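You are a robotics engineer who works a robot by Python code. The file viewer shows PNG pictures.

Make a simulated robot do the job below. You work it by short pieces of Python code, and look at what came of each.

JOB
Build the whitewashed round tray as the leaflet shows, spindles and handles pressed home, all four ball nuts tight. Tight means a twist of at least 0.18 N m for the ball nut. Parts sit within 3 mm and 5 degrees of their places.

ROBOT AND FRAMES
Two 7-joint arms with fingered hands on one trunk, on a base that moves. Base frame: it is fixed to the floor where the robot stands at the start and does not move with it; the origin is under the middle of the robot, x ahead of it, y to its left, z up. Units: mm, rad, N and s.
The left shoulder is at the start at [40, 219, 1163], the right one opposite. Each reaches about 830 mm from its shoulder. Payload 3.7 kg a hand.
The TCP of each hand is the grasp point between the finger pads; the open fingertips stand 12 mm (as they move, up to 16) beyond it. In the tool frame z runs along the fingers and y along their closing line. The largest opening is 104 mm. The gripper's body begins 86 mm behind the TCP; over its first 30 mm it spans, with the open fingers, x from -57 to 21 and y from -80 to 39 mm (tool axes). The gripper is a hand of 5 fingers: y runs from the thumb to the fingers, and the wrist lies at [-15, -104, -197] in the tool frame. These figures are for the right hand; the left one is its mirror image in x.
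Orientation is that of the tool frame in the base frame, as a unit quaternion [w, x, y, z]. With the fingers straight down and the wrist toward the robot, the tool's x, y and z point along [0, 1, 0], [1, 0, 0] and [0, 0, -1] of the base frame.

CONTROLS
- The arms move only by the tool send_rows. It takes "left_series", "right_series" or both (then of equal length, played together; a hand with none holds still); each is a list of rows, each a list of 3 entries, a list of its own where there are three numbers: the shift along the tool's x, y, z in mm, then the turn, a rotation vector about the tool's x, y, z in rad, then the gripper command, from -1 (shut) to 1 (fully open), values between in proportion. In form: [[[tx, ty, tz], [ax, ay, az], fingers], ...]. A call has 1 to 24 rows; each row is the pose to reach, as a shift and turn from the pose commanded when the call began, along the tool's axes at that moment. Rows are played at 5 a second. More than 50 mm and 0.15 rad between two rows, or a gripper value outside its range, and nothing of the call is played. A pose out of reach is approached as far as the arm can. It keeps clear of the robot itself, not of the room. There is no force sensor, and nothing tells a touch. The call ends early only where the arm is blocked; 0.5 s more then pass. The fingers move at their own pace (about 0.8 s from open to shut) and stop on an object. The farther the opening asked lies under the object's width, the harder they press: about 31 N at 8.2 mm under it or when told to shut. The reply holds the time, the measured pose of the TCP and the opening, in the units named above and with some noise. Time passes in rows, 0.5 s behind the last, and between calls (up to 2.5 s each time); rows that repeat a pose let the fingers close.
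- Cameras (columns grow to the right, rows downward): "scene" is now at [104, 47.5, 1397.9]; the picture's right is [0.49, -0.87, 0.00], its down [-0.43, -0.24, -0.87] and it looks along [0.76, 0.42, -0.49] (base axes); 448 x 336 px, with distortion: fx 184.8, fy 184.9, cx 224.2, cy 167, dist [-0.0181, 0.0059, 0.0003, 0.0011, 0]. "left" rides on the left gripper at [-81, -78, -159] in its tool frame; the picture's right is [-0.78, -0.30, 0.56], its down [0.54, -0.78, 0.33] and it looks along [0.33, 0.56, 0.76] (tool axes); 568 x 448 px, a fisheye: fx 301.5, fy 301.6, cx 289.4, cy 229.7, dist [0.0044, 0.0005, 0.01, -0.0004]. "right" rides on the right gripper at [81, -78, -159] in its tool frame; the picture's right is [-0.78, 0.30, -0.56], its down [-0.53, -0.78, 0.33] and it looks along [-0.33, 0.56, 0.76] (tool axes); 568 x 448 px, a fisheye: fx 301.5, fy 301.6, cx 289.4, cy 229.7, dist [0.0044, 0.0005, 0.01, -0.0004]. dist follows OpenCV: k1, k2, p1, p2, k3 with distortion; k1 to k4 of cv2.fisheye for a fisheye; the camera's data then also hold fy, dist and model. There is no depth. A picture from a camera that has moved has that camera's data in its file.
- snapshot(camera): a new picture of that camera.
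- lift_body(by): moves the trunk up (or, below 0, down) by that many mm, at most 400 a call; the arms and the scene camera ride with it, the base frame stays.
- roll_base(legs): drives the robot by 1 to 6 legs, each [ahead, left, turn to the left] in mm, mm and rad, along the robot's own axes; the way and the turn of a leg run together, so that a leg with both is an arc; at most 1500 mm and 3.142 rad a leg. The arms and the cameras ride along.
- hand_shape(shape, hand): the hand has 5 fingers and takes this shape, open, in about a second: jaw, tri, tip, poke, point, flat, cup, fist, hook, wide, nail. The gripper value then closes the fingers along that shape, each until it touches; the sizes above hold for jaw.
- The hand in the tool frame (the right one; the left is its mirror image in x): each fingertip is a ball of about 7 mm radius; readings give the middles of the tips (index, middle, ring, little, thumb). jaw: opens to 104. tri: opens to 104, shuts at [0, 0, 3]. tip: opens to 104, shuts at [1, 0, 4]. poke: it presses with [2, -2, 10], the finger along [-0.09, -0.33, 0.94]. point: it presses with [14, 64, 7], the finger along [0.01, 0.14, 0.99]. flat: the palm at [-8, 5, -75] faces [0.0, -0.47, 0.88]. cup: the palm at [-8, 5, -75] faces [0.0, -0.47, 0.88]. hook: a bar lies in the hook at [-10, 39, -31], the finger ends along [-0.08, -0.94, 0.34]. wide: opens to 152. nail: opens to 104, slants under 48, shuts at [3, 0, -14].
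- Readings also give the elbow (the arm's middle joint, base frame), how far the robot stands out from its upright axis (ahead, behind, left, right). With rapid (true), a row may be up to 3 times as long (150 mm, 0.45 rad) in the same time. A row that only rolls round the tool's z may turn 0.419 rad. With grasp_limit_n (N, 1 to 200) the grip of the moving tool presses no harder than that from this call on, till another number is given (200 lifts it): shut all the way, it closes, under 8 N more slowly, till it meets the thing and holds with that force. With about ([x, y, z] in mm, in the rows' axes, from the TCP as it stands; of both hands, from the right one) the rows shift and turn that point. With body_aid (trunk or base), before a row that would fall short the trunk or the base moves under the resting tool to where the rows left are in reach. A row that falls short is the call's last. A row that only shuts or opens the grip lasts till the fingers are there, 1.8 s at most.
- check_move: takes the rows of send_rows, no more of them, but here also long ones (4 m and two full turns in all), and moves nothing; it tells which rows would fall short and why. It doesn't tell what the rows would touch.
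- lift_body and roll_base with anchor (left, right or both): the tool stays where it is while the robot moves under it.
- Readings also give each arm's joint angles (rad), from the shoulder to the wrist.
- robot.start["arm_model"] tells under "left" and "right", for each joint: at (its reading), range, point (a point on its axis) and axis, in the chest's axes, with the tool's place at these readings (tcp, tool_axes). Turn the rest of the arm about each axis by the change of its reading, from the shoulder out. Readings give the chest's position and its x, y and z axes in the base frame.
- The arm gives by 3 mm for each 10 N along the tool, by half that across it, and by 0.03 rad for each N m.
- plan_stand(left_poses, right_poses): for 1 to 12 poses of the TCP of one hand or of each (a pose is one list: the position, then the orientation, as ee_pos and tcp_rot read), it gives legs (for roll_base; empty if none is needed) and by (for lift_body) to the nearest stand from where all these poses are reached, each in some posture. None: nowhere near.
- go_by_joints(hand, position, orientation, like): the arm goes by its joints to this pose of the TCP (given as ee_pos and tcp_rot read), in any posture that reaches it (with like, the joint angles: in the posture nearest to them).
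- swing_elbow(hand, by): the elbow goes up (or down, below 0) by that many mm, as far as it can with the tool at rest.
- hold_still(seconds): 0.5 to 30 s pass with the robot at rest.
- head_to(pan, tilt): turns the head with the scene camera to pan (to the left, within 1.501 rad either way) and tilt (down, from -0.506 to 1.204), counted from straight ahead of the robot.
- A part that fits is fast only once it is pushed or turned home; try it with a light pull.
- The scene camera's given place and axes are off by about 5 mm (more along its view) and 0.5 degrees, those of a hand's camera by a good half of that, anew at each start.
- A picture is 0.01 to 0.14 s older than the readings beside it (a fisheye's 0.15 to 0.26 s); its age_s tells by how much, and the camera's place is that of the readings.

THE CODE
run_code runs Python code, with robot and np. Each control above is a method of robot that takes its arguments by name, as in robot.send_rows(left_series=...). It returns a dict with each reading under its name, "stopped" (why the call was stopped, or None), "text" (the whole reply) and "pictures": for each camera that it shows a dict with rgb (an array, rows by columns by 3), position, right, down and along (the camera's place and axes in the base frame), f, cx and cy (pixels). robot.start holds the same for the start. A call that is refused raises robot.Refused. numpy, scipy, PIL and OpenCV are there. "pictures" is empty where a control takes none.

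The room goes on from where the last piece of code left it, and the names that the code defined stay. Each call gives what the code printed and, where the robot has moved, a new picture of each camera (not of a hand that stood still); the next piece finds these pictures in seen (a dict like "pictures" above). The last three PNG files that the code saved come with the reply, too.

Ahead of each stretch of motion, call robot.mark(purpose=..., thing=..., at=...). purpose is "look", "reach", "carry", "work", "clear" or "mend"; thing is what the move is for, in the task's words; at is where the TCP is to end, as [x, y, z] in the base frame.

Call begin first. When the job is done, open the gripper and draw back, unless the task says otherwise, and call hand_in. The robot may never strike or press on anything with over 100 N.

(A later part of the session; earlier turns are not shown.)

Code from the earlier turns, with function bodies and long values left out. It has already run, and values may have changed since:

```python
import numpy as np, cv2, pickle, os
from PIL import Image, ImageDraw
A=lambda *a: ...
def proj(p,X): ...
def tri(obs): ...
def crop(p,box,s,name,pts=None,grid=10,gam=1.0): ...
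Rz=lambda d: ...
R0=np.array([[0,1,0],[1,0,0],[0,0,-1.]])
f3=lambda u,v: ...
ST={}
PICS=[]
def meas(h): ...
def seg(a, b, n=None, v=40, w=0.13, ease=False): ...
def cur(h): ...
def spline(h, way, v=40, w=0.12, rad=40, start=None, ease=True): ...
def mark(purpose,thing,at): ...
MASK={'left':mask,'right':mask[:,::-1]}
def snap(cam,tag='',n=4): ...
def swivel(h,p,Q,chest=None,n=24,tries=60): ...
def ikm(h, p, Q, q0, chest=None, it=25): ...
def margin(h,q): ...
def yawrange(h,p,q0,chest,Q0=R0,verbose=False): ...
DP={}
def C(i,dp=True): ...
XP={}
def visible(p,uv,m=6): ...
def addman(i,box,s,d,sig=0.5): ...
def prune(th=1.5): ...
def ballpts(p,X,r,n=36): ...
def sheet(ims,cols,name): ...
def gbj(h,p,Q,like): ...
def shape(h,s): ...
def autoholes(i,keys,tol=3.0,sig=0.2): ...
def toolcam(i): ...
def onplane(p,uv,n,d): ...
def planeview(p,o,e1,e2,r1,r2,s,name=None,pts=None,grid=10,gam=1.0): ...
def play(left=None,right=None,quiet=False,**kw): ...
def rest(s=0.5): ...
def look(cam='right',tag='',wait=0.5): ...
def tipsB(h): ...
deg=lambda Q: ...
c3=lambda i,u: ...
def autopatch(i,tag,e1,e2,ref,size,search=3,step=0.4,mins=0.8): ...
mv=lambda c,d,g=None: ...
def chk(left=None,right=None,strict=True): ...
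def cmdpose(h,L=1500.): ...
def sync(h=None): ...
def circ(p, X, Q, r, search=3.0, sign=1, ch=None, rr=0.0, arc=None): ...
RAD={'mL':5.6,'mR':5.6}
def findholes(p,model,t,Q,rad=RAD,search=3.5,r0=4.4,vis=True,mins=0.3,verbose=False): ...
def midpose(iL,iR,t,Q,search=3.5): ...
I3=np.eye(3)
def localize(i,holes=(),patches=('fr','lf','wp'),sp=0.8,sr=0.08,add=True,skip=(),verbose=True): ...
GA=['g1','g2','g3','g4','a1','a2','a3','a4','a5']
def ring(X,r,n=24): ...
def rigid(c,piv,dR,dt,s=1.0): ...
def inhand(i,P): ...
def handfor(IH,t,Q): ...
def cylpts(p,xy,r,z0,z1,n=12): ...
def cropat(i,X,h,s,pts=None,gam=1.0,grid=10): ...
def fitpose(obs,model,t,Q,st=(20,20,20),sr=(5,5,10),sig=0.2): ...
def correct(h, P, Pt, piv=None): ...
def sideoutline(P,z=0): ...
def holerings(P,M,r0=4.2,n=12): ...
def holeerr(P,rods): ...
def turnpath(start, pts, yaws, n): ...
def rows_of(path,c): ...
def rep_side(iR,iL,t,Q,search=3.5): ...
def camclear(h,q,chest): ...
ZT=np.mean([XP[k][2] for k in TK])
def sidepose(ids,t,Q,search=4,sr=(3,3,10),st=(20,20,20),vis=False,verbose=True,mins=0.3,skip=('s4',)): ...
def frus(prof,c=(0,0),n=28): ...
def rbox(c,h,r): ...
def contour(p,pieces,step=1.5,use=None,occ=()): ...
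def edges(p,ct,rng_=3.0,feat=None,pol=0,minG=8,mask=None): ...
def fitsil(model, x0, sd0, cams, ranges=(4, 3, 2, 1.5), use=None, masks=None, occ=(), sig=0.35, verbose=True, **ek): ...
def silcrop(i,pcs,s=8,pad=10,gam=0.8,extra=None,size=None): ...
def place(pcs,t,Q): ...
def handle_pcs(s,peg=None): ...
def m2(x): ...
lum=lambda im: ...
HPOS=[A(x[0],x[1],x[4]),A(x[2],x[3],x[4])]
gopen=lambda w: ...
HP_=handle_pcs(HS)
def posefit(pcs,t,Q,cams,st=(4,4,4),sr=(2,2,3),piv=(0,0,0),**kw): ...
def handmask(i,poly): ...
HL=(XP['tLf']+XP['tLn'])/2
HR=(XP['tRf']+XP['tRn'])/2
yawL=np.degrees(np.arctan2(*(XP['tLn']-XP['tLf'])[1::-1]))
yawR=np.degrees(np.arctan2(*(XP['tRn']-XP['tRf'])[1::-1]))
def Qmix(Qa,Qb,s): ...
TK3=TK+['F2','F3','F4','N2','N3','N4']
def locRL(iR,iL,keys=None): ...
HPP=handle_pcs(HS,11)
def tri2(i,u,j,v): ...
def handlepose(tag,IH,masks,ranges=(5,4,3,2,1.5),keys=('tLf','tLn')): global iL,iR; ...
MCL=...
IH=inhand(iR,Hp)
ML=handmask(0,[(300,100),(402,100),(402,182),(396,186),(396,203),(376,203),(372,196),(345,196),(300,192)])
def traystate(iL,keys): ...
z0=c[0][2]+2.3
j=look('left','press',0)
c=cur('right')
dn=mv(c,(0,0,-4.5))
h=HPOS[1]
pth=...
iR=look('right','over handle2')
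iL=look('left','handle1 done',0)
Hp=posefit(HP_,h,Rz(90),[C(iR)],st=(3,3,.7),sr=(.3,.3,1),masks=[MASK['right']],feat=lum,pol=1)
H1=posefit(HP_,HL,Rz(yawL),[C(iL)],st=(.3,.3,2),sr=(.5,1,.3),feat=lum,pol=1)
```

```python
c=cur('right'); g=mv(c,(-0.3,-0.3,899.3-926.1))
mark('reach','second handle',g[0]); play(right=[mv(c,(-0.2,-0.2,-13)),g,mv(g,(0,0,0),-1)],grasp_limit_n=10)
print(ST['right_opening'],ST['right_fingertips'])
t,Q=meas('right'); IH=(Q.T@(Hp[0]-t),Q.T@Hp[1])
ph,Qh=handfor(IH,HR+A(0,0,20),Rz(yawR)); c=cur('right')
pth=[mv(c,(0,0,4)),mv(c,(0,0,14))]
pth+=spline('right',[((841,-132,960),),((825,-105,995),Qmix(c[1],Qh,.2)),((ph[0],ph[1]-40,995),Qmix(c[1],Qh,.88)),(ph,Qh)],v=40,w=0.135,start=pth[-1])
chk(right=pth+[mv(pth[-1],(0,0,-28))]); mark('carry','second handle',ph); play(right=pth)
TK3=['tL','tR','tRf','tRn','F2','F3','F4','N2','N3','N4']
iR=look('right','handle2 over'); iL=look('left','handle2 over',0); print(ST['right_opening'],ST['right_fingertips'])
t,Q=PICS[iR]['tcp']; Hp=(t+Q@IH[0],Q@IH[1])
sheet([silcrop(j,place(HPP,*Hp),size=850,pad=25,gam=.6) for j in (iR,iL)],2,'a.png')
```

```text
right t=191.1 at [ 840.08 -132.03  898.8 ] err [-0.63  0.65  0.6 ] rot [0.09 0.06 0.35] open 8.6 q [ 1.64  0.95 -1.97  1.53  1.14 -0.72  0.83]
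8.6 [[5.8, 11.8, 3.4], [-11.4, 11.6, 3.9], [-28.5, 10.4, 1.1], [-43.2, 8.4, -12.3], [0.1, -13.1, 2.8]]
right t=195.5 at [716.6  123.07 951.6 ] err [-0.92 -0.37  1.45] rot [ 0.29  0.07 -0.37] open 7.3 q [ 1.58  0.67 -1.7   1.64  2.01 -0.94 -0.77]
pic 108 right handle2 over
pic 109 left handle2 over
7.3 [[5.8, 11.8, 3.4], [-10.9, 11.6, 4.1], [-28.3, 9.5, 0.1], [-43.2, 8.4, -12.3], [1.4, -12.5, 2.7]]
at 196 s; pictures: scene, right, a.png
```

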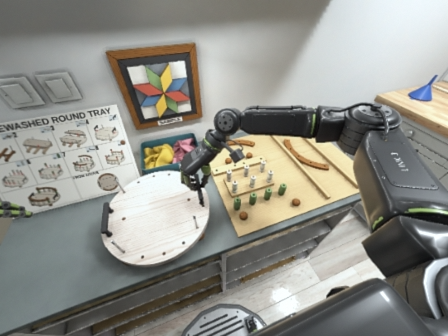

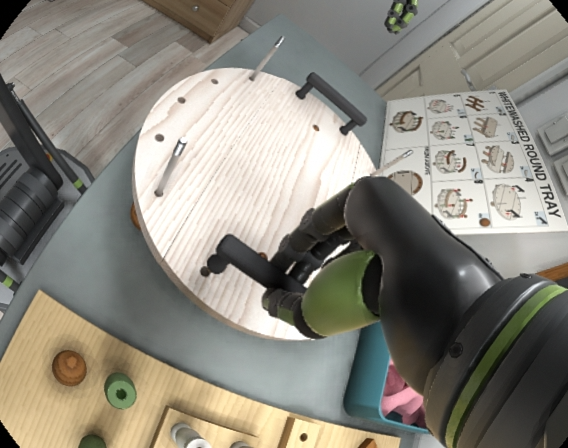

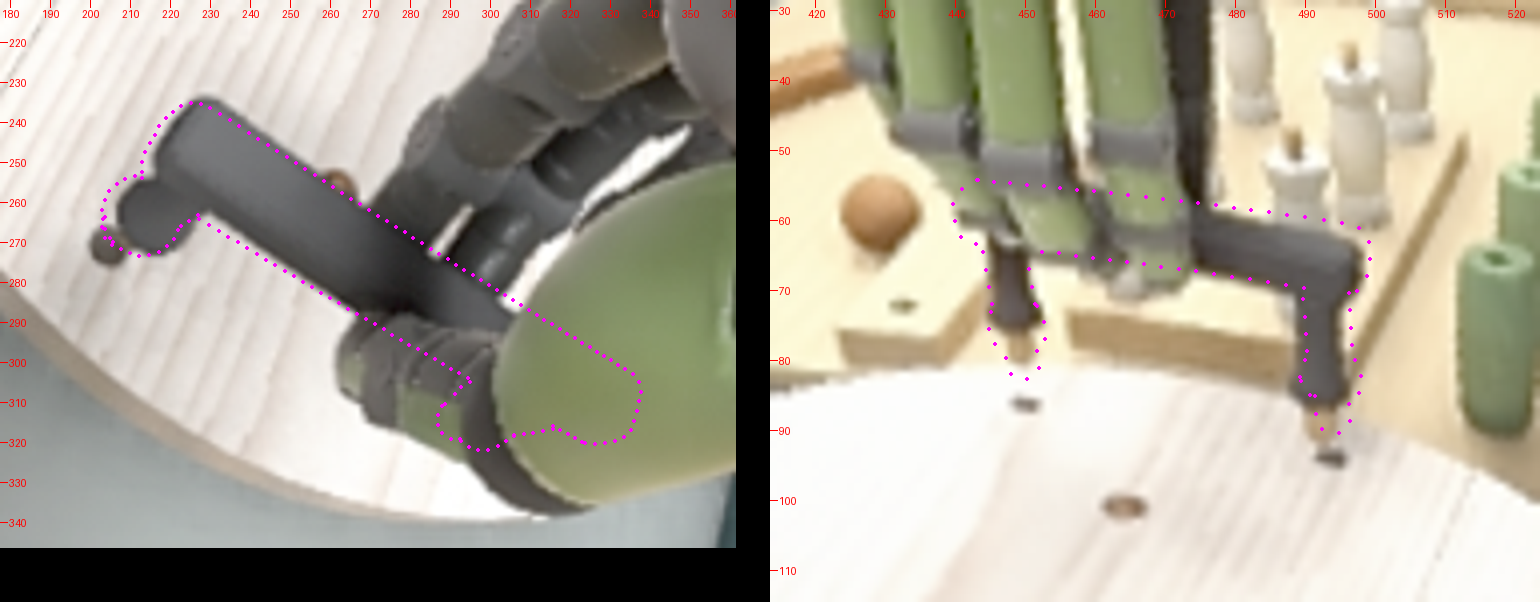

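```python
def locRL(iR,iL,keys=None):
    keys=keys or TK3
    localize(iR,keys+['g1'],patches=('lf',)); localize(iL,keys,patches=('lf','wp'),add=False)
locRL(iR,iL,['tL','tRn','F2','N2','N3','N4'])
ML=handmask(0,[(400,0),(479,0),(479,58),(475,72),(456,72),(452,66),(444,64),(400,60)])
Hp=posefit(HP_,*Hp,[C(iR),C(iL)],st=(3,3,3),sr=(5,5,5),piv=(0,0,33),masks=[MCL,ML],feat=lum,pol=1,ranges=(5,4,3,2,1.5)); print(Hp[0],deg(Hp[1]@Rz(-180)))
IH=inhand(iR,Hp)
tg=correct('right',Hp,(HR+A(0,0,14.5),Rz(yawR))); pth=seg(cur('right'),tg,n=2)
mark('carry','second handle',tg[0]); play(right=pth)
TK3=['tL','F2','F3','F4','N2','N3','N4']
ML=handmask(0,[(400,0),(481,0),(481,60),(477,74),(457,74),(453,68),(445,67),(400,62)])
Hp=handlepose('handle2 at holes',IH,[MCL,ML],keys=('tRf','tRn'))
```

```text
loc 108 33 med 0.15 max 1.76 [-0.41  0.32 -0.69 -0.02 -0.07 -0.06] ['tL', 'tRn', 'N2', 'N3', 'N4', 'g1']
loc 109 31 med 0.06 max 2.10 [ 0.06  0.9  -0.63  0.01  0.01  0.03] ['tL', 'N2', 'N3', 'N4']
fit [ 1.33 -0.03 -1.16 -1.02 -2.24 -4.44] sd [0.09 0.15 0.19 0.28 0.21 0.27] n [109, 76] med 0.13
[720.38 123.25 914.5 ] [-0.69 -2.07 -5.1 ]
right t=196.7 at [717.5  124.01 944.5 ] err [ 0.35  0.3  -0.01] rot [-0.05 -0.08  0.09] open 7.3 q [ 1.54  0.64 -1.67  1.57  2.07 -1.02 -0.9 ]
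pic 110 right handle2 at holes
pic 111 left handle2 at holes
loc 110 30 med 0.13 max 1.60 [-2.04  0.27  0.2   0.   -0.1   0.02] ['tL', 'N2', 'N3', 'N4', 'g1']
loc 111 34 med 0.06 max 2.13 [-0.1   0.85 -0.47  0.03  0.01  0.02] ['tL', 'F2', 'F3', 'F4', 'N2', 'N3', 'N4']
[[5.8, 11.8, 3.4], [-10.9, 11.6, 4.1], [-28.3, 9.5, 0.1], [-43.2, 8.4, -12.3], [1.4, -12.5, 2.7]]
fit [ 0.16 -0.48 -0.66 -0.25  0.11 -0.29] sd [0.09 0.16 0.19 0.34 0.22 0.27] n [107, 80] med 0.13
[718.42 123.91 907.62] [-0.57 -0.18 -0.1 ]
dowel tips - holes [array([-0.46, -0.2 ,  2.61]), array([-0.05, -0.45,  2.17])]
at 197 s; pictures: scene, right, a.png
```

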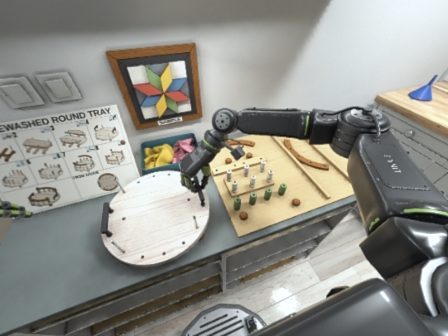

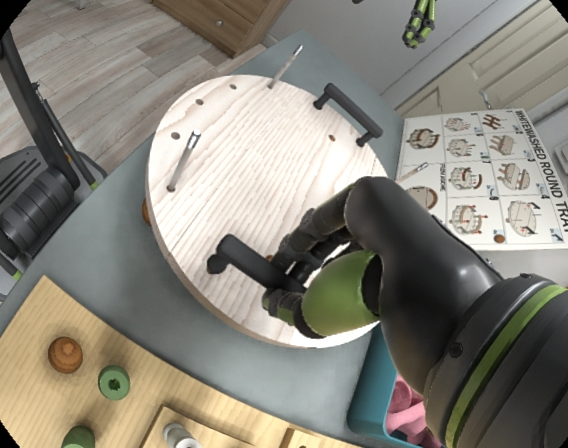

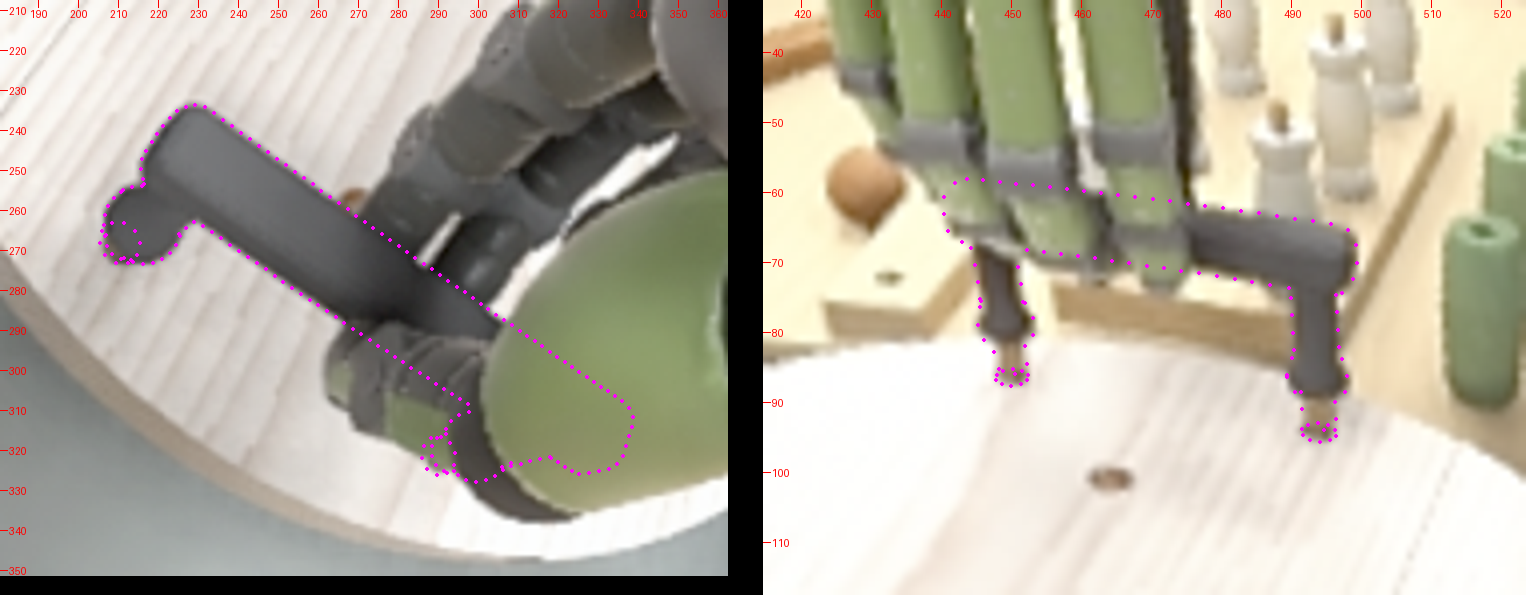

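```python
IH=inhand(iR,Hp)
c=cur('right'); mark('work','second handle',c[0]+A(0,0,-20)); z0=c[0][2]-13.3
play(right=[mv(c,(0.2,0.6,-1.5)),mv(c,(0.2,0.6,-4)),mv(c,(0.2,0.6,-8)),mv(c,(0.2,0.6,-12)),mv(c,(0.2,0.6,-15.5))])
ML=handmask(0,[(400,0),(481,0),(481,67),(477,81),(457,81),(453,75),(445,74),(400,69)])
Hp=handlepose('handle2 pushed',IH,[MCL,ML],keys=('tRf','tRn'))
assert Hp[0][2]<ZT+2.5
c=cur('right'); play(right=[mv(c,(0,0,-2.5)),mv(c,(0,0,-4.5))])
j=look('left','press',0)
c=cur('right'); play(right=[mv(c,(0,0,z0-c[0][2])),mv(c,(0,0,z0+3-c[0][2]))])
Hp=handlepose('handle2 pull',IH,[MCL,ML],keys=('tRf','tRn'),ranges=(4,3,2,1.5)); print(traystate(iL,['tL','tR','N3','F3']))
sheet([crop(PICS[k],(435,55,525,125),9,None,gam=1.3) for k in (j,iL)],2,'b.png')
```

```text
right t=198.6 at [717.93 124.59 931.6 ] err [0.59 0.29 2.59] rot [-0.05 -0.08  0.09] open 9.3 q [ 1.54  0.63 -1.71  1.55  2.09 -0.99 -0.93]
pic 112 right handle2 pushed
pic 113 left handle2 pushed
loc 112 28 med 0.13 max 1.74 [-1.52  0.63 -0.93 -0.02 -0.13 -0.05] ['tL', 'N2', 'N3', 'N4', 'g1']
loc 113 34 med 0.07 max 2.14 [ 0.04  0.88 -0.5   0.01  0.    0.03] ['tL', 'F2', 'F3', 'F4', 'N2', 'N3', 'N4']
[[5.8, 11.8, 3.4], [-10.9, 11.6, 4.1], [-28.3, 9.5, 0.1], [-43.2, 8.4, -12.3], [-0.1, -12.2, 3.9]]
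fit [-0.05 -1.16  1.51  0.41  0.18  0.62] sd [0.09 0.15 0.19 0.28 0.22 0.27] n [107, 79] med 0.11
[719.24 124.25 895.  ] [-0.16 -0.    0.52]
dowel tips - holes [array([  0.33,   0.65, -10.14]), array([  0.74,  -0.47, -10.31])]
right t=199.8 at [719.01 126.   929.6 ] err [1.66 1.69 5.09] rot [ 0.16 -0.23 -0.03] open 9.4 q [ 1.53  0.63 -1.7   1.55  2.09 -0.98 -0.93]
pic 114 left press
right t=200.6 at [717.13 123.61 932.8 ] err [-0.22 -0.69 -1.41] rot [ 0.06 -0.1  -0.02] open 8.7 q [ 1.54  0.64 -1.7   1.57  2.08 -0.99 -0.92]
pic 115 right handle2 pull
pic 116 left handle2 pull
loc 115 30 med 0.11 max 1.66 [-0.99 -0.86 -1.02 -0.   -0.12 -0.11] ['tL', 'N2', 'N3', 'N4', 'g1']
loc 116 34 med 0.06 max 2.16 [ 0.05  1.04 -0.67  0.01  0.    0.03] ['tL', 'F2', 'F3', 'F4', 'N2', 'N3', 'N4']
[[6.6, 12.0, 4.0], [-12.0, 11.4, 4.4], [-27.1, 10.5, -0.3], [-43.2, 8.4, -12.3], [-0.1, -12.6, 2.9]]
fit [-0.42  1.53  3.25 -0.19  0.26  0.62] sd [0.09 0.16 0.19 0.28 0.22 0.29] n [109, 78] med 0.12
[718.66 123.87 897.96] [-0.76  0.08  0.4 ]
dowel tips - holes [array([-0.27,  0.07, -7.24]), array([ 0.15, -0.89, -7.3 ])]
{'tL': [0.3, -0.2], 'tR': [-0.1, -1.4], 'N3': [-0.1, -0.0], 'F3': [-0.4, 0.2]}
at 201 s; pictures: scene, right, a.png, b.png
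```

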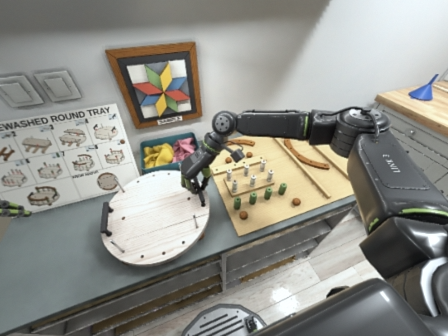

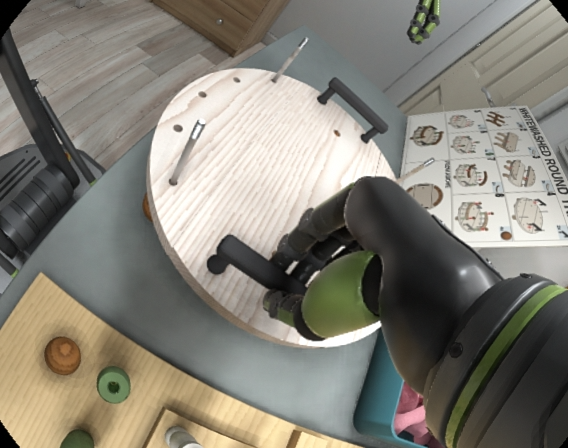

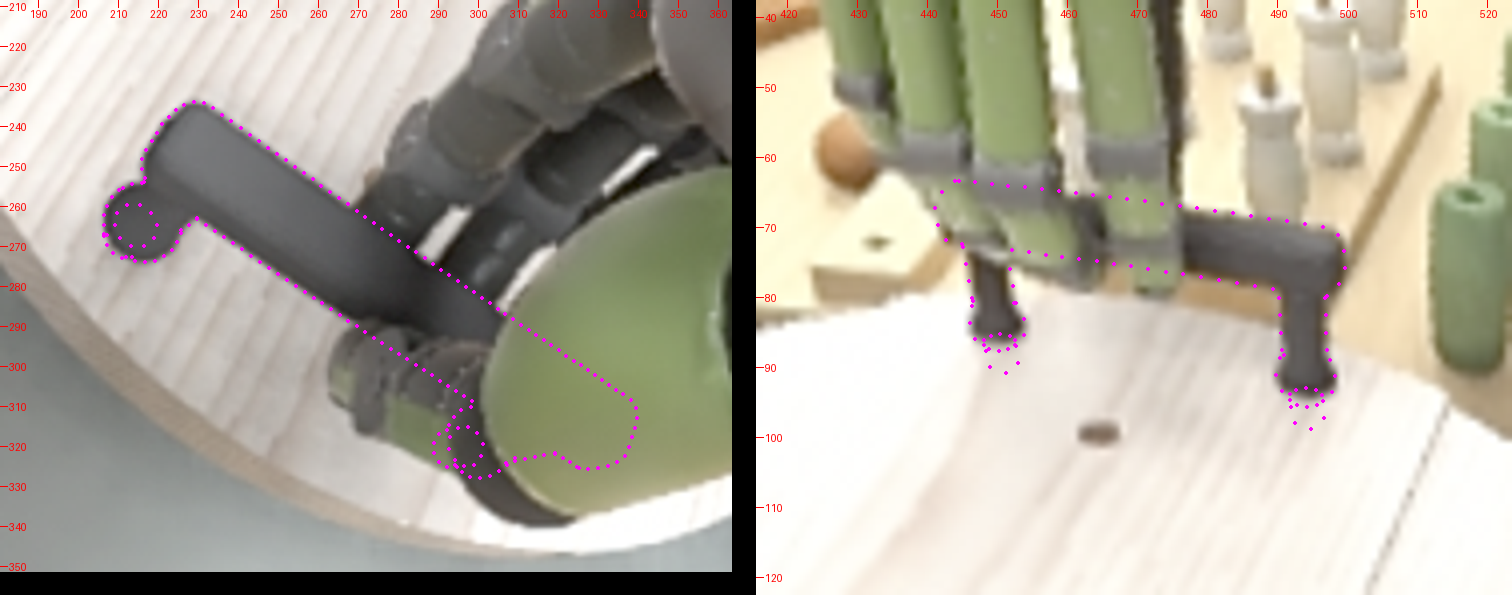

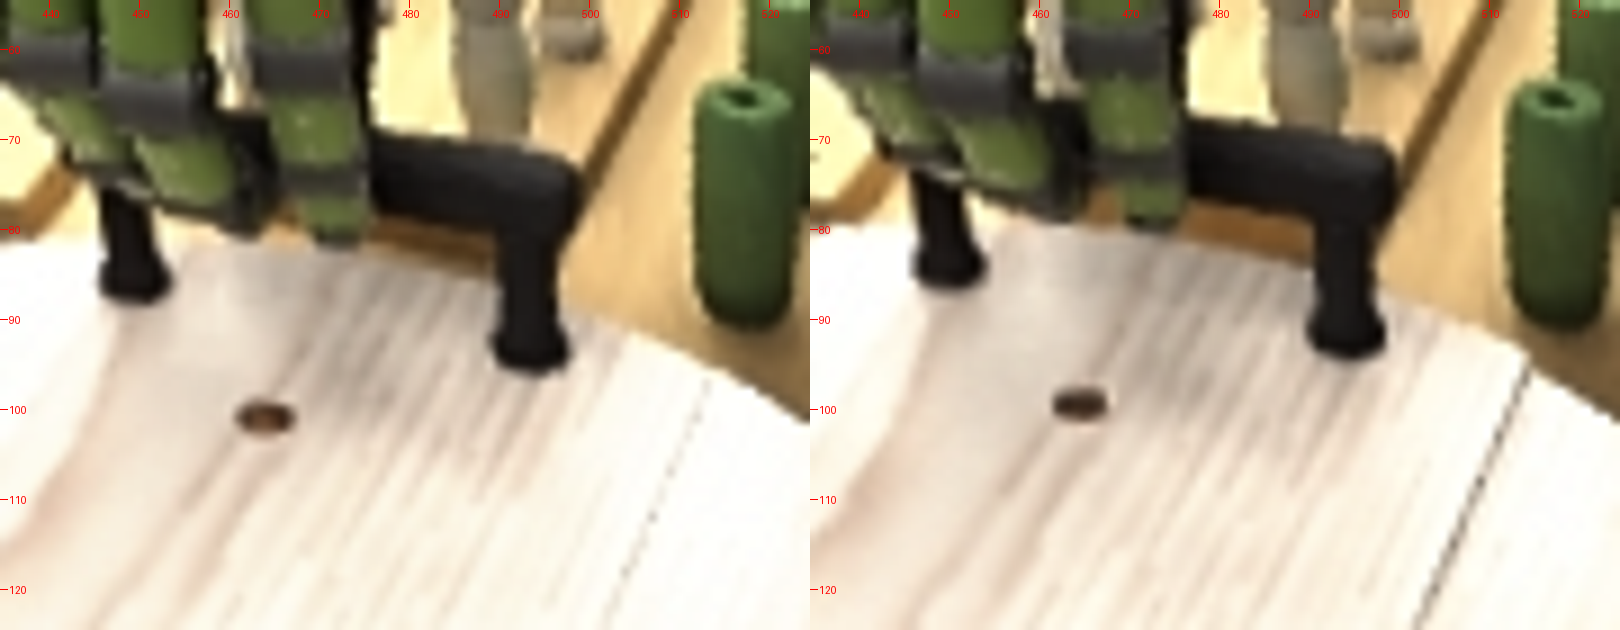

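```python
c=cur('right'); mark('clear','second handle',c[0]+A(0,-40,65))
dn=mv(c,(0,0,-4))
pth=[dn,mv(dn,(0,0,0),gopen(34)),mv(dn,(0,0,22),gopen(40))]
pth+=spline('right',[((722,100,985),Qmix(c[1],R0,.15),1.0),((760,10,975),Qmix(c[1],R0,.9)),((770,-3,965),R0)],start=pth[-1],v=42,w=0.135)
chk(right=pth); mark('reach','first spindle',pth[-1][0]); play(right=pth)
shape('right','tri')
iR=look('right','over spindles',0.6); iL=look('left','handles done',0); print(ST['right_fingertips'])
localize(iL,['tL','tR','F2','F3','F4','N2','N3','N4'],patches=('lf','wp'),add=False)
for hh,yw in ((HL,yawL),(HR,yawR)): print(posefit(HP_,hh,Rz(yw),[C(iL)],st=(.4,.4,2),sr=(.5,1,.3),feat=lum,pol=1)[0])
localize(106,GA,patches=()); localize(90,GA,patches=()); localize(iR,GA,patches=())
for nm,o in (('sp far L',[(14,f3(466,704)),(106,(45.5,265.5)),(90,(230,371.5))]),('far M',[(14,f3(615,798)),(106,(151.5,333.5))]),('far R',[(14,f3(757,882)),(106,(255.5,381.5)),(76,f3(381,99))]),('near R',[(14,f3(710,999)),(76,f3(264,170))]),('near M',[(14,f3(557,917)),(76,f3(120,75)),(106,(112,421.5))])):
    print(nm,tri([(C(i),u) for i,u in o]))
planeview(C(76),(721,-143,0),(0.56,-0.83,0),(0,0,-1),(-25,25),(-930,-845),12,'a.png',grid=5,gam=1.5);
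```

```text
right t=205.8 at [771.87  -3.34 964.2 ] err [ 1.87 -0.34 -0.8 ] rot [ 0.32 -0.06 -0.22] open 95.1 q [ 1.81  0.86 -1.96  1.96  1.   -1.06  1.31]
right tri 95.2 [[8.3, 58.7, 3.4], [-8.6, 59.4, 3.4], [-25.6, -6.8, -50.8], [-37.0, -8.9, -57.1], [-0.3, -58.8, 1.8]]
pic 117 right over spindles
pic 118 left handles done
[[8.3, 58.7, 3.4], [-8.6, 59.4, 3.4], [-24.5, -6.9, -54.9], [-35.7, -7.0, -62.3], [-0.3, -58.8, 1.8]]
loc 118 35 med 0.06 max 2.13 [ 0.04  0.86 -0.69  0.02  0.    0.03] ['tL', 'tR', 'F2', 'F3', 'F4', 'N2', 'N3', 'N4']
fit [-0.36 -0.81  0.16  0.14 -0.23  0.16] sd [0.26 0.26 0.42 0.32 0.25 0.16] n [166] med 0.17
[718.73 399.56 894.44]
fit [-0.16 -0.05  0.85 -0.03  0.12  0.19] sd [0.2  0.37 0.27 0.46 0.27 0.26] n [135] med 0.11
[718.55 124.08 895.13]
loc 106 4 med 0.15 max 0.19 [ 0.15 -0.1   0.17 -0.   -0.01 -0.01] ['a1', 'a2', 'a3', 'a4']
loc 90 2 med 0.08 max 0.11 [ 0.53  0.75  0.24  0.02 -0.03  0.03] ['a1', 'a2']
loc 117 4 med 0.11 max 0.14 [-0.44  0.65  0.9   0.02 -0.01  0.03] ['g1', 'g2', 'a1', 'a2']
sp far L (array([775.99,  -1.68, 917.82]), array([0.45, 0.39, 0.62]))
far M (array([775.91, -71.85, 916.09]), array([0.03, 0.06]))
far R (array([ 775.43, -141.21,  919.03]), array([0.82, 0.81, 0.68]))
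near R (array([ 720.6 , -141.14,  919.26]), array([0.66, 0.91]))
near M (array([721.09, -71.32, 919.44]), array([0.54, 0.43, 0.48]))
at 213 s; pictures: scene, right, a.png
```

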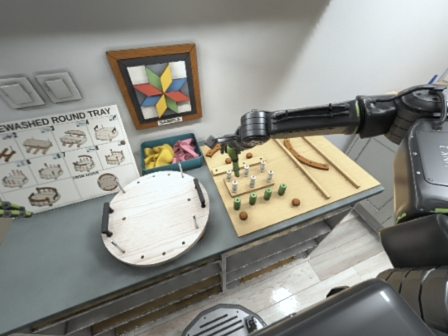

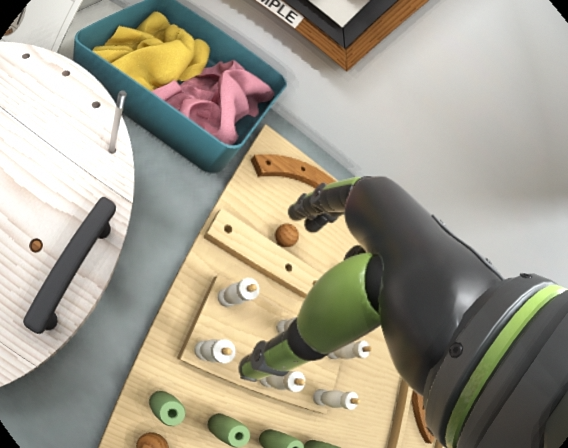

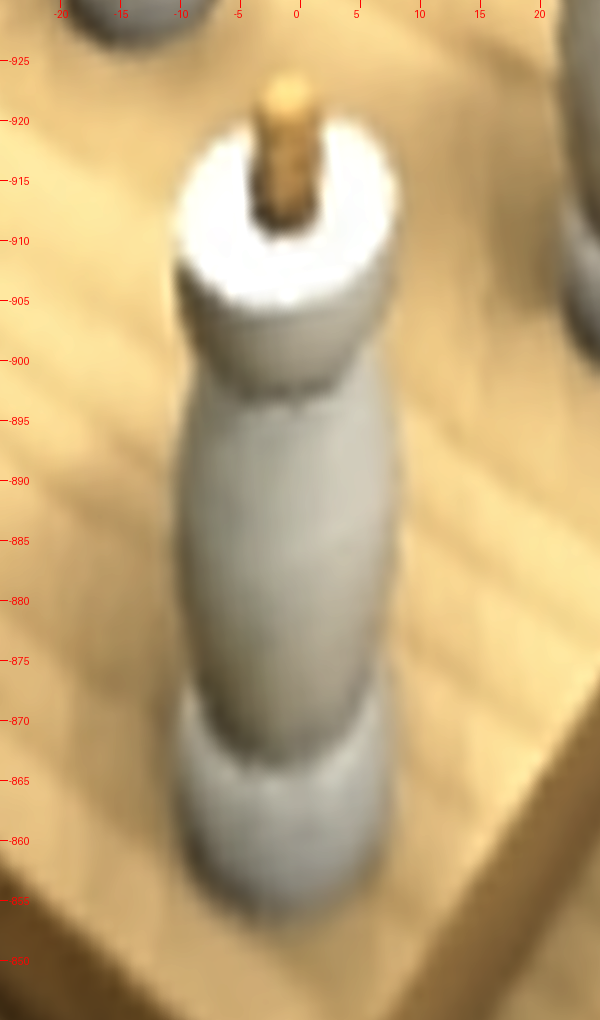

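```python
localize(117,GA+['tR','F2','F3','F4'],patches=())
print(posefit(HP_,HR,Rz(yawR),[C(117),C(118)],st=(2,2,2),sr=(1,1,1),feat=lum,pol=1)[0])
def spin_pcs(s,peg=None):
    H,rb,rn,rm,rt,hp=s
    o=[frus([(rb,0),(rb,4),(rn,9)],n=20),frus([(rn,9),(rm*.95,17),(rm,25),(rm*.95,33),(rn,H-9)],n=20),frus([(rn,H-9),(rt,H-4),(rt,H)],n=20),frus([(2.9,H),(2.9,H+hp-1.2),(2,H+hp)],n=12)]
    if peg: o.append(frus([(3,-peg),(4,-peg+1.5),(4,0)],n=12))
    return o
SPXY=[(776,-1.8),(776,-71.5),(776,-141.3),(721,-1.8),(721,-71.5),(721,-141.3)]
def m6(x): return sum([place(spin_pcs(x[13:]),A(x[2*k],x[2*k+1],x[12]),I3) for k in range(6)],[])
ids=[14,15,17,76,77,90,106,117,51]
x,sd=fitsil(m6,np.r_[np.ravel(SPXY),862.9,50,9.2,6.5,9.2,9.3,9],[3]*12+[1,2,1,1,1,1,2],[C(i) for i in ids],masks=[MASK[PICS[i]['cam']] if i not in (90,106) else MCL|MASK['right'] for i in ids],ranges=(3,2,1.5))
SS=x[13:]; SPOS=[A(x[2*k],x[2*k+1],x[12]) for k in range(6)]
sheet([silcrop(i,place(spin_pcs(SS),SPOS[k],I3),size=420) for i,k in ((76,5),(76,2),(117,0),(117,3),(106,0),(106,2),(51,3),(17,2))],4,'a.png')
```

```text
loc 117 8 med 0.10 max 0.78 [-0.35  0.87  1.12  0.01  0.02  0.01] ['g1', 'g2', 'a1', 'a2', 'tR', 'F2', 'F3', 'F4']
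fit [ 0.07 -0.42  0.57  0.2  -0.22  0.83] sd [0.08 0.1  0.11 0.19 0.17 0.07] n [237, 135] med 0.16
[718.78 123.71 894.85]
fit [ 776.08   -1.53  776.07  -71.56  776.09 -141.46  720.95   -1.49  720.97  -71.66  720.94 -141.72  862.45   50.08    9.26    7.15    9.46    8.99    8.9 ] sd [0.04 0.05 0.04 0.05 0.04 0.06 0.05 0.07 0.05 0.05 0.05 0.07 0.09 0.12 0.04 0.1  0.03 0.03 0.24] n [238, 139, 45, 284, 207, 288, 349, 261, 316] med 0.21
at 213 s; pictures: a.png
```

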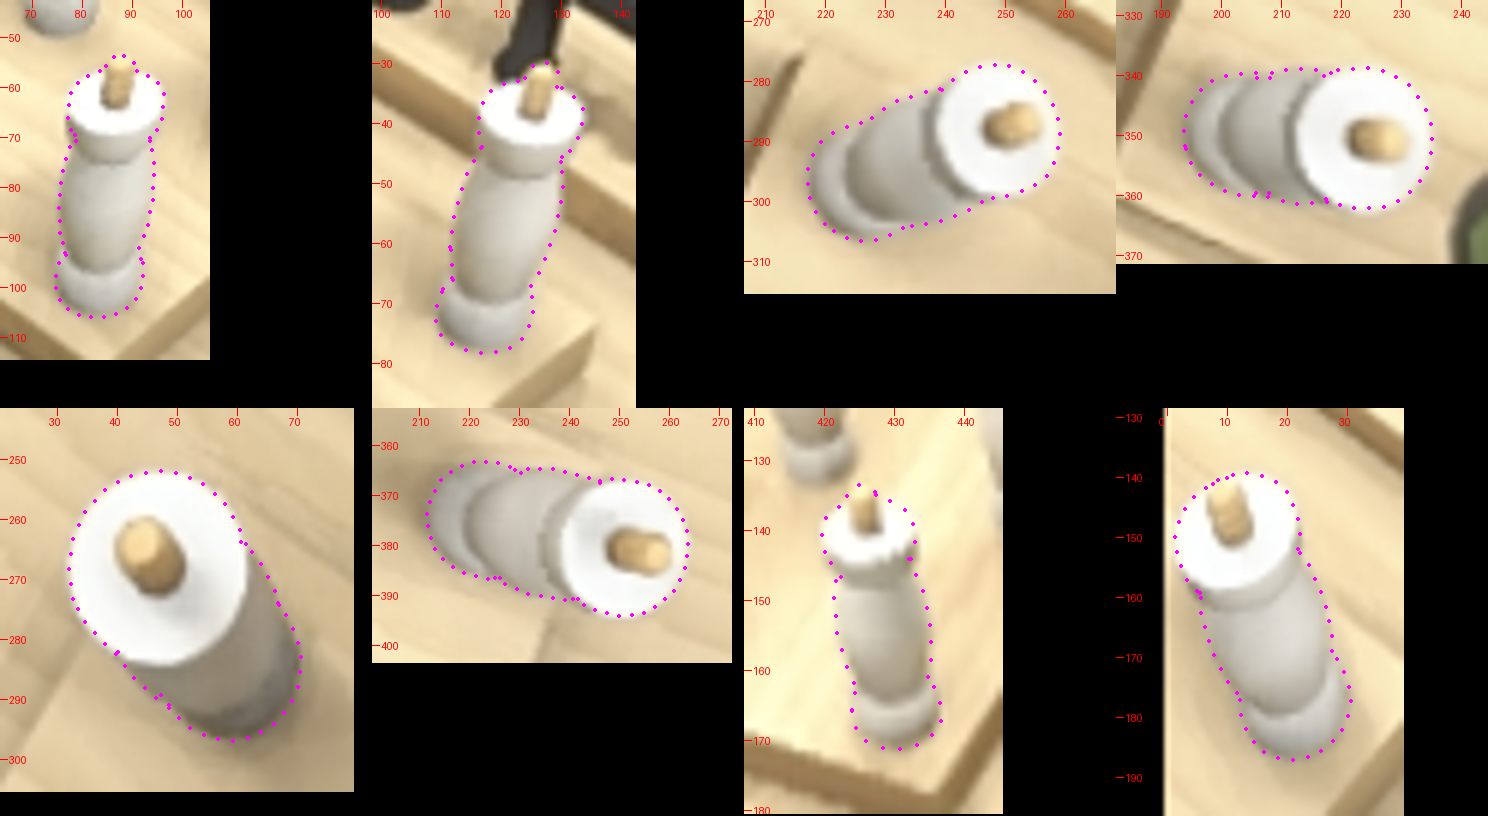

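```python
import inspect
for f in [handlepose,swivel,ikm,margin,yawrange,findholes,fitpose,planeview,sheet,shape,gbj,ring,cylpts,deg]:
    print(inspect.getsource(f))
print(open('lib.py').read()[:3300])
Image.fromarray(PICS[117]['rgb']).resize((1136,896),Image.BICUBIC).save('a.png')
Image.fromarray(PICS[118]['rgb']).resize((1136,896),Image.BICUBIC).save('b.png')
p=snap('scene'); Image.fromarray(p['rgb']).resize((1344,1008),Image.BICUBIC).save('c.png')
```

```text
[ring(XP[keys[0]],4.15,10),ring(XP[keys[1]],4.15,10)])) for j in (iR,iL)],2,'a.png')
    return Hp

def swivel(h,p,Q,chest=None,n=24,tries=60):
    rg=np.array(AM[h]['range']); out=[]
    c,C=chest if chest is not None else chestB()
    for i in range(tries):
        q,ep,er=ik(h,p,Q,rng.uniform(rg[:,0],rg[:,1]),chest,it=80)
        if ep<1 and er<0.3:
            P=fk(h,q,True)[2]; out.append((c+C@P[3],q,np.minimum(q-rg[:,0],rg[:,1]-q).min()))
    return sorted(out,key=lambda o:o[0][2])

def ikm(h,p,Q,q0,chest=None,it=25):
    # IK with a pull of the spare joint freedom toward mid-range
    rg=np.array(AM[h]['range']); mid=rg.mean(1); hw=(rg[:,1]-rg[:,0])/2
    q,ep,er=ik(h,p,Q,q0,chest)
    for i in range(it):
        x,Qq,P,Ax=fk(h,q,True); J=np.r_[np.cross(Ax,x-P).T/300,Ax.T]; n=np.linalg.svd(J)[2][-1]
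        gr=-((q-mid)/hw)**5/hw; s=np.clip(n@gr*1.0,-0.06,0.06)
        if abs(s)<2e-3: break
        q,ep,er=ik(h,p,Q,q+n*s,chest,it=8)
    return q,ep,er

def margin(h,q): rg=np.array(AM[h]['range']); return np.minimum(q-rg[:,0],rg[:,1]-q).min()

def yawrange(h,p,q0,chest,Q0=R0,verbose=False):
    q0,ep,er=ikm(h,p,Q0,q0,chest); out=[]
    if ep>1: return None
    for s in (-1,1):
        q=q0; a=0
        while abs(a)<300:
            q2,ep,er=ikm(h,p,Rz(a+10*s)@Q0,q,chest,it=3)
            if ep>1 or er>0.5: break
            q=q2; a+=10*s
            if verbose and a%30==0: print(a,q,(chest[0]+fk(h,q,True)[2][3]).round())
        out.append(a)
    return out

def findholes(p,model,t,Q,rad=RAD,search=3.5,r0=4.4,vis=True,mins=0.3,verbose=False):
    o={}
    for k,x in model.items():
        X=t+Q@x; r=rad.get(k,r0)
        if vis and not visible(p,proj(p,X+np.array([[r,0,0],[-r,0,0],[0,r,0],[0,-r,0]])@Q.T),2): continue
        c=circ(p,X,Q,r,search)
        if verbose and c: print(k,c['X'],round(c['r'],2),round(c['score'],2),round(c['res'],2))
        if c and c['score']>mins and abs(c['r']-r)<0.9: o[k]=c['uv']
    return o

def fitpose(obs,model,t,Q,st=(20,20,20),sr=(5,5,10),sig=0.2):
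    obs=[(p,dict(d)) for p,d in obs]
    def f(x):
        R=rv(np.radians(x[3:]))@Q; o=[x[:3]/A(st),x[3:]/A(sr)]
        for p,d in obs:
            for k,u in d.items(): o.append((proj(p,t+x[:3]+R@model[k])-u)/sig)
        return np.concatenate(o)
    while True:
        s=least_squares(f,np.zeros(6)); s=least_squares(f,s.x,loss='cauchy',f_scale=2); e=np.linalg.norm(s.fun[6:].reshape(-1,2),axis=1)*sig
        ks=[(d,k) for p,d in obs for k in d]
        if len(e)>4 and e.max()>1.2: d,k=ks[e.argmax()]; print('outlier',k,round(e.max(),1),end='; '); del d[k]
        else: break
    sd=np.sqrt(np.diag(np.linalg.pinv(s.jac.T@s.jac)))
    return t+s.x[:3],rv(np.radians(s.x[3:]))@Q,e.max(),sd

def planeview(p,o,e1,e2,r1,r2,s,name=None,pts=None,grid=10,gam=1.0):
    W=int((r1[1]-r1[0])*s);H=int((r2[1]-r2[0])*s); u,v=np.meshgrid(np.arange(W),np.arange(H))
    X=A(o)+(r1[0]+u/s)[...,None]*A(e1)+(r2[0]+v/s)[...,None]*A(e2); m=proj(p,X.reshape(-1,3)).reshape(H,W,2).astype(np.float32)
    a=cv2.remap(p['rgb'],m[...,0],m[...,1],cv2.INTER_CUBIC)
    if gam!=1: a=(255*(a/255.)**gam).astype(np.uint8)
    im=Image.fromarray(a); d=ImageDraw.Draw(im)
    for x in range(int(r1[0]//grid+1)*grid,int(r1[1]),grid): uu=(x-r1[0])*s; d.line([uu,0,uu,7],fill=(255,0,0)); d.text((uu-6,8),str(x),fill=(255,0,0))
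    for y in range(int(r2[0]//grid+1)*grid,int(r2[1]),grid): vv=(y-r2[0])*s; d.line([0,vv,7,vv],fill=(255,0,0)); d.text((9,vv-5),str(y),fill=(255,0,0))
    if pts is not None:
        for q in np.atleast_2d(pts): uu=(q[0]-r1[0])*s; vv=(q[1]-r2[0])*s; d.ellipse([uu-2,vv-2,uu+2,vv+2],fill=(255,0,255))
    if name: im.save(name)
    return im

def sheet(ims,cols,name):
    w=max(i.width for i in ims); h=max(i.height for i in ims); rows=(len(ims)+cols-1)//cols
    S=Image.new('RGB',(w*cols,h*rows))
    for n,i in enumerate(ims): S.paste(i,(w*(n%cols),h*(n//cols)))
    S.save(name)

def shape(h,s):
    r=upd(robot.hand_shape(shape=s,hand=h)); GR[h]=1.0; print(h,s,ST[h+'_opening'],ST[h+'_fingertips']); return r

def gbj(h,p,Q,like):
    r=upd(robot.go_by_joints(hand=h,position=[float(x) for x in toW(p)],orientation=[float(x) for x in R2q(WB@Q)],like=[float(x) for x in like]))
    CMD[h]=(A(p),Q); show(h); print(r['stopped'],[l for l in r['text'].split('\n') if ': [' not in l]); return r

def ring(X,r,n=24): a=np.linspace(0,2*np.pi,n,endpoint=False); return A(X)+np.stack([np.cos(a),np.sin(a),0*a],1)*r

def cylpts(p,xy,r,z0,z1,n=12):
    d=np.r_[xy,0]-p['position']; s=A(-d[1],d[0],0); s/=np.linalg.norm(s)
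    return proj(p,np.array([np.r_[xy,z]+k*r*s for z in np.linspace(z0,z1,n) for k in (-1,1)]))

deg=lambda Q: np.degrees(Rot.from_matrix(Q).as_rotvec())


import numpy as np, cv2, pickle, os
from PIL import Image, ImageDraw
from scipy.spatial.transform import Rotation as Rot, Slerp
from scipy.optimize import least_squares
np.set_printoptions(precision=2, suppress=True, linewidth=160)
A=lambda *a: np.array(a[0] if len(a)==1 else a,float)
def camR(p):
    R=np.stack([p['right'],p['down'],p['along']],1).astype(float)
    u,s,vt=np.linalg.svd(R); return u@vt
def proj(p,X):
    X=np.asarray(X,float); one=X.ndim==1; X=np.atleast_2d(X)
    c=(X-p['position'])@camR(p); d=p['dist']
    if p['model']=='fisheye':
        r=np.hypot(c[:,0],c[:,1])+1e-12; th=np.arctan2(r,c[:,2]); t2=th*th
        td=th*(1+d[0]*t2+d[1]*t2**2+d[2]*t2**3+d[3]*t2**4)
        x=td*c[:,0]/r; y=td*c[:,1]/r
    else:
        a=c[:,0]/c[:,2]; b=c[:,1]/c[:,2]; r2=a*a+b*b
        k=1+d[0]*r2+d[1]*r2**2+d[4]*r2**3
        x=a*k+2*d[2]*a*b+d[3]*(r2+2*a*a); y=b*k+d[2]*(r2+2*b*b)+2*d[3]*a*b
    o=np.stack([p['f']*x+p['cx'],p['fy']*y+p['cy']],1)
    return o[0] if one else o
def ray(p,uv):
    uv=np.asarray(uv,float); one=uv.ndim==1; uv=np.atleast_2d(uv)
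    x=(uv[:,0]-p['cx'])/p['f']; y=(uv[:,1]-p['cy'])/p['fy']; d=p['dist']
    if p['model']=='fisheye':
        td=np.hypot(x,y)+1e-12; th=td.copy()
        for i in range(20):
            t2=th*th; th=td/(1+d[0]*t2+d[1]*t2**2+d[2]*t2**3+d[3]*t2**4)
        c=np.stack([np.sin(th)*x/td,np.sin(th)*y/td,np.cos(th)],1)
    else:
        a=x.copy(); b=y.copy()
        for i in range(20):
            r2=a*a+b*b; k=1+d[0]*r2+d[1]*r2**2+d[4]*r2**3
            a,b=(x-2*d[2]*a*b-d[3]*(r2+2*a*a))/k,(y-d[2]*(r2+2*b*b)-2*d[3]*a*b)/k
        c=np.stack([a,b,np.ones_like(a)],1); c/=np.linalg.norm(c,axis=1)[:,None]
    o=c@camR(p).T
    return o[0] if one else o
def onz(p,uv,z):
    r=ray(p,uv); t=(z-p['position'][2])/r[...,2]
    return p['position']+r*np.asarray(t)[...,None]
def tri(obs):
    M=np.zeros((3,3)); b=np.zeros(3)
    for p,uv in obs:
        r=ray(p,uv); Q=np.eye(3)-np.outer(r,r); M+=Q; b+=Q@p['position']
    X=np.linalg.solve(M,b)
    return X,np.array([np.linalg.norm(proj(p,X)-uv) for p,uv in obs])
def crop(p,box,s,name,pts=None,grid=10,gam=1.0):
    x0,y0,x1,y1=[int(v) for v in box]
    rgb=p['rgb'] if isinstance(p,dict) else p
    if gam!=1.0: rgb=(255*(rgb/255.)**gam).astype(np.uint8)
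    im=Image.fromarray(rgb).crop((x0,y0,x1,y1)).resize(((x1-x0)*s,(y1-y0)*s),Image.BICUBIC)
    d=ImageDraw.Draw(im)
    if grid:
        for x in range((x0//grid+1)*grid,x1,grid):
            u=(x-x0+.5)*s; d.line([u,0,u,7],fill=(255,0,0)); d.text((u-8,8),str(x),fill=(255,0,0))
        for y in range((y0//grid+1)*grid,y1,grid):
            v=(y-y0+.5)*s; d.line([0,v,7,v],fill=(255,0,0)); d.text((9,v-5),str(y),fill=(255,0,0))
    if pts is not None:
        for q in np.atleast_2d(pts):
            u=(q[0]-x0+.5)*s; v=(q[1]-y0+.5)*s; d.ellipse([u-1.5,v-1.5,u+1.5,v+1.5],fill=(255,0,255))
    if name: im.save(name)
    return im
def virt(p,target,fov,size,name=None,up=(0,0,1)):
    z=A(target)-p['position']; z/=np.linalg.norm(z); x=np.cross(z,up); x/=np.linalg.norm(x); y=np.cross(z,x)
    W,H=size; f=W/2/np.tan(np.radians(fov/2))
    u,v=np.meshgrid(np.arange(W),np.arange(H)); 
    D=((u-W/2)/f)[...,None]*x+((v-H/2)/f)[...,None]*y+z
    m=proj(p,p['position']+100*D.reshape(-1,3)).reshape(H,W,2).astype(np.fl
at 216 s; pictures: a.png, b.png, c.png
```

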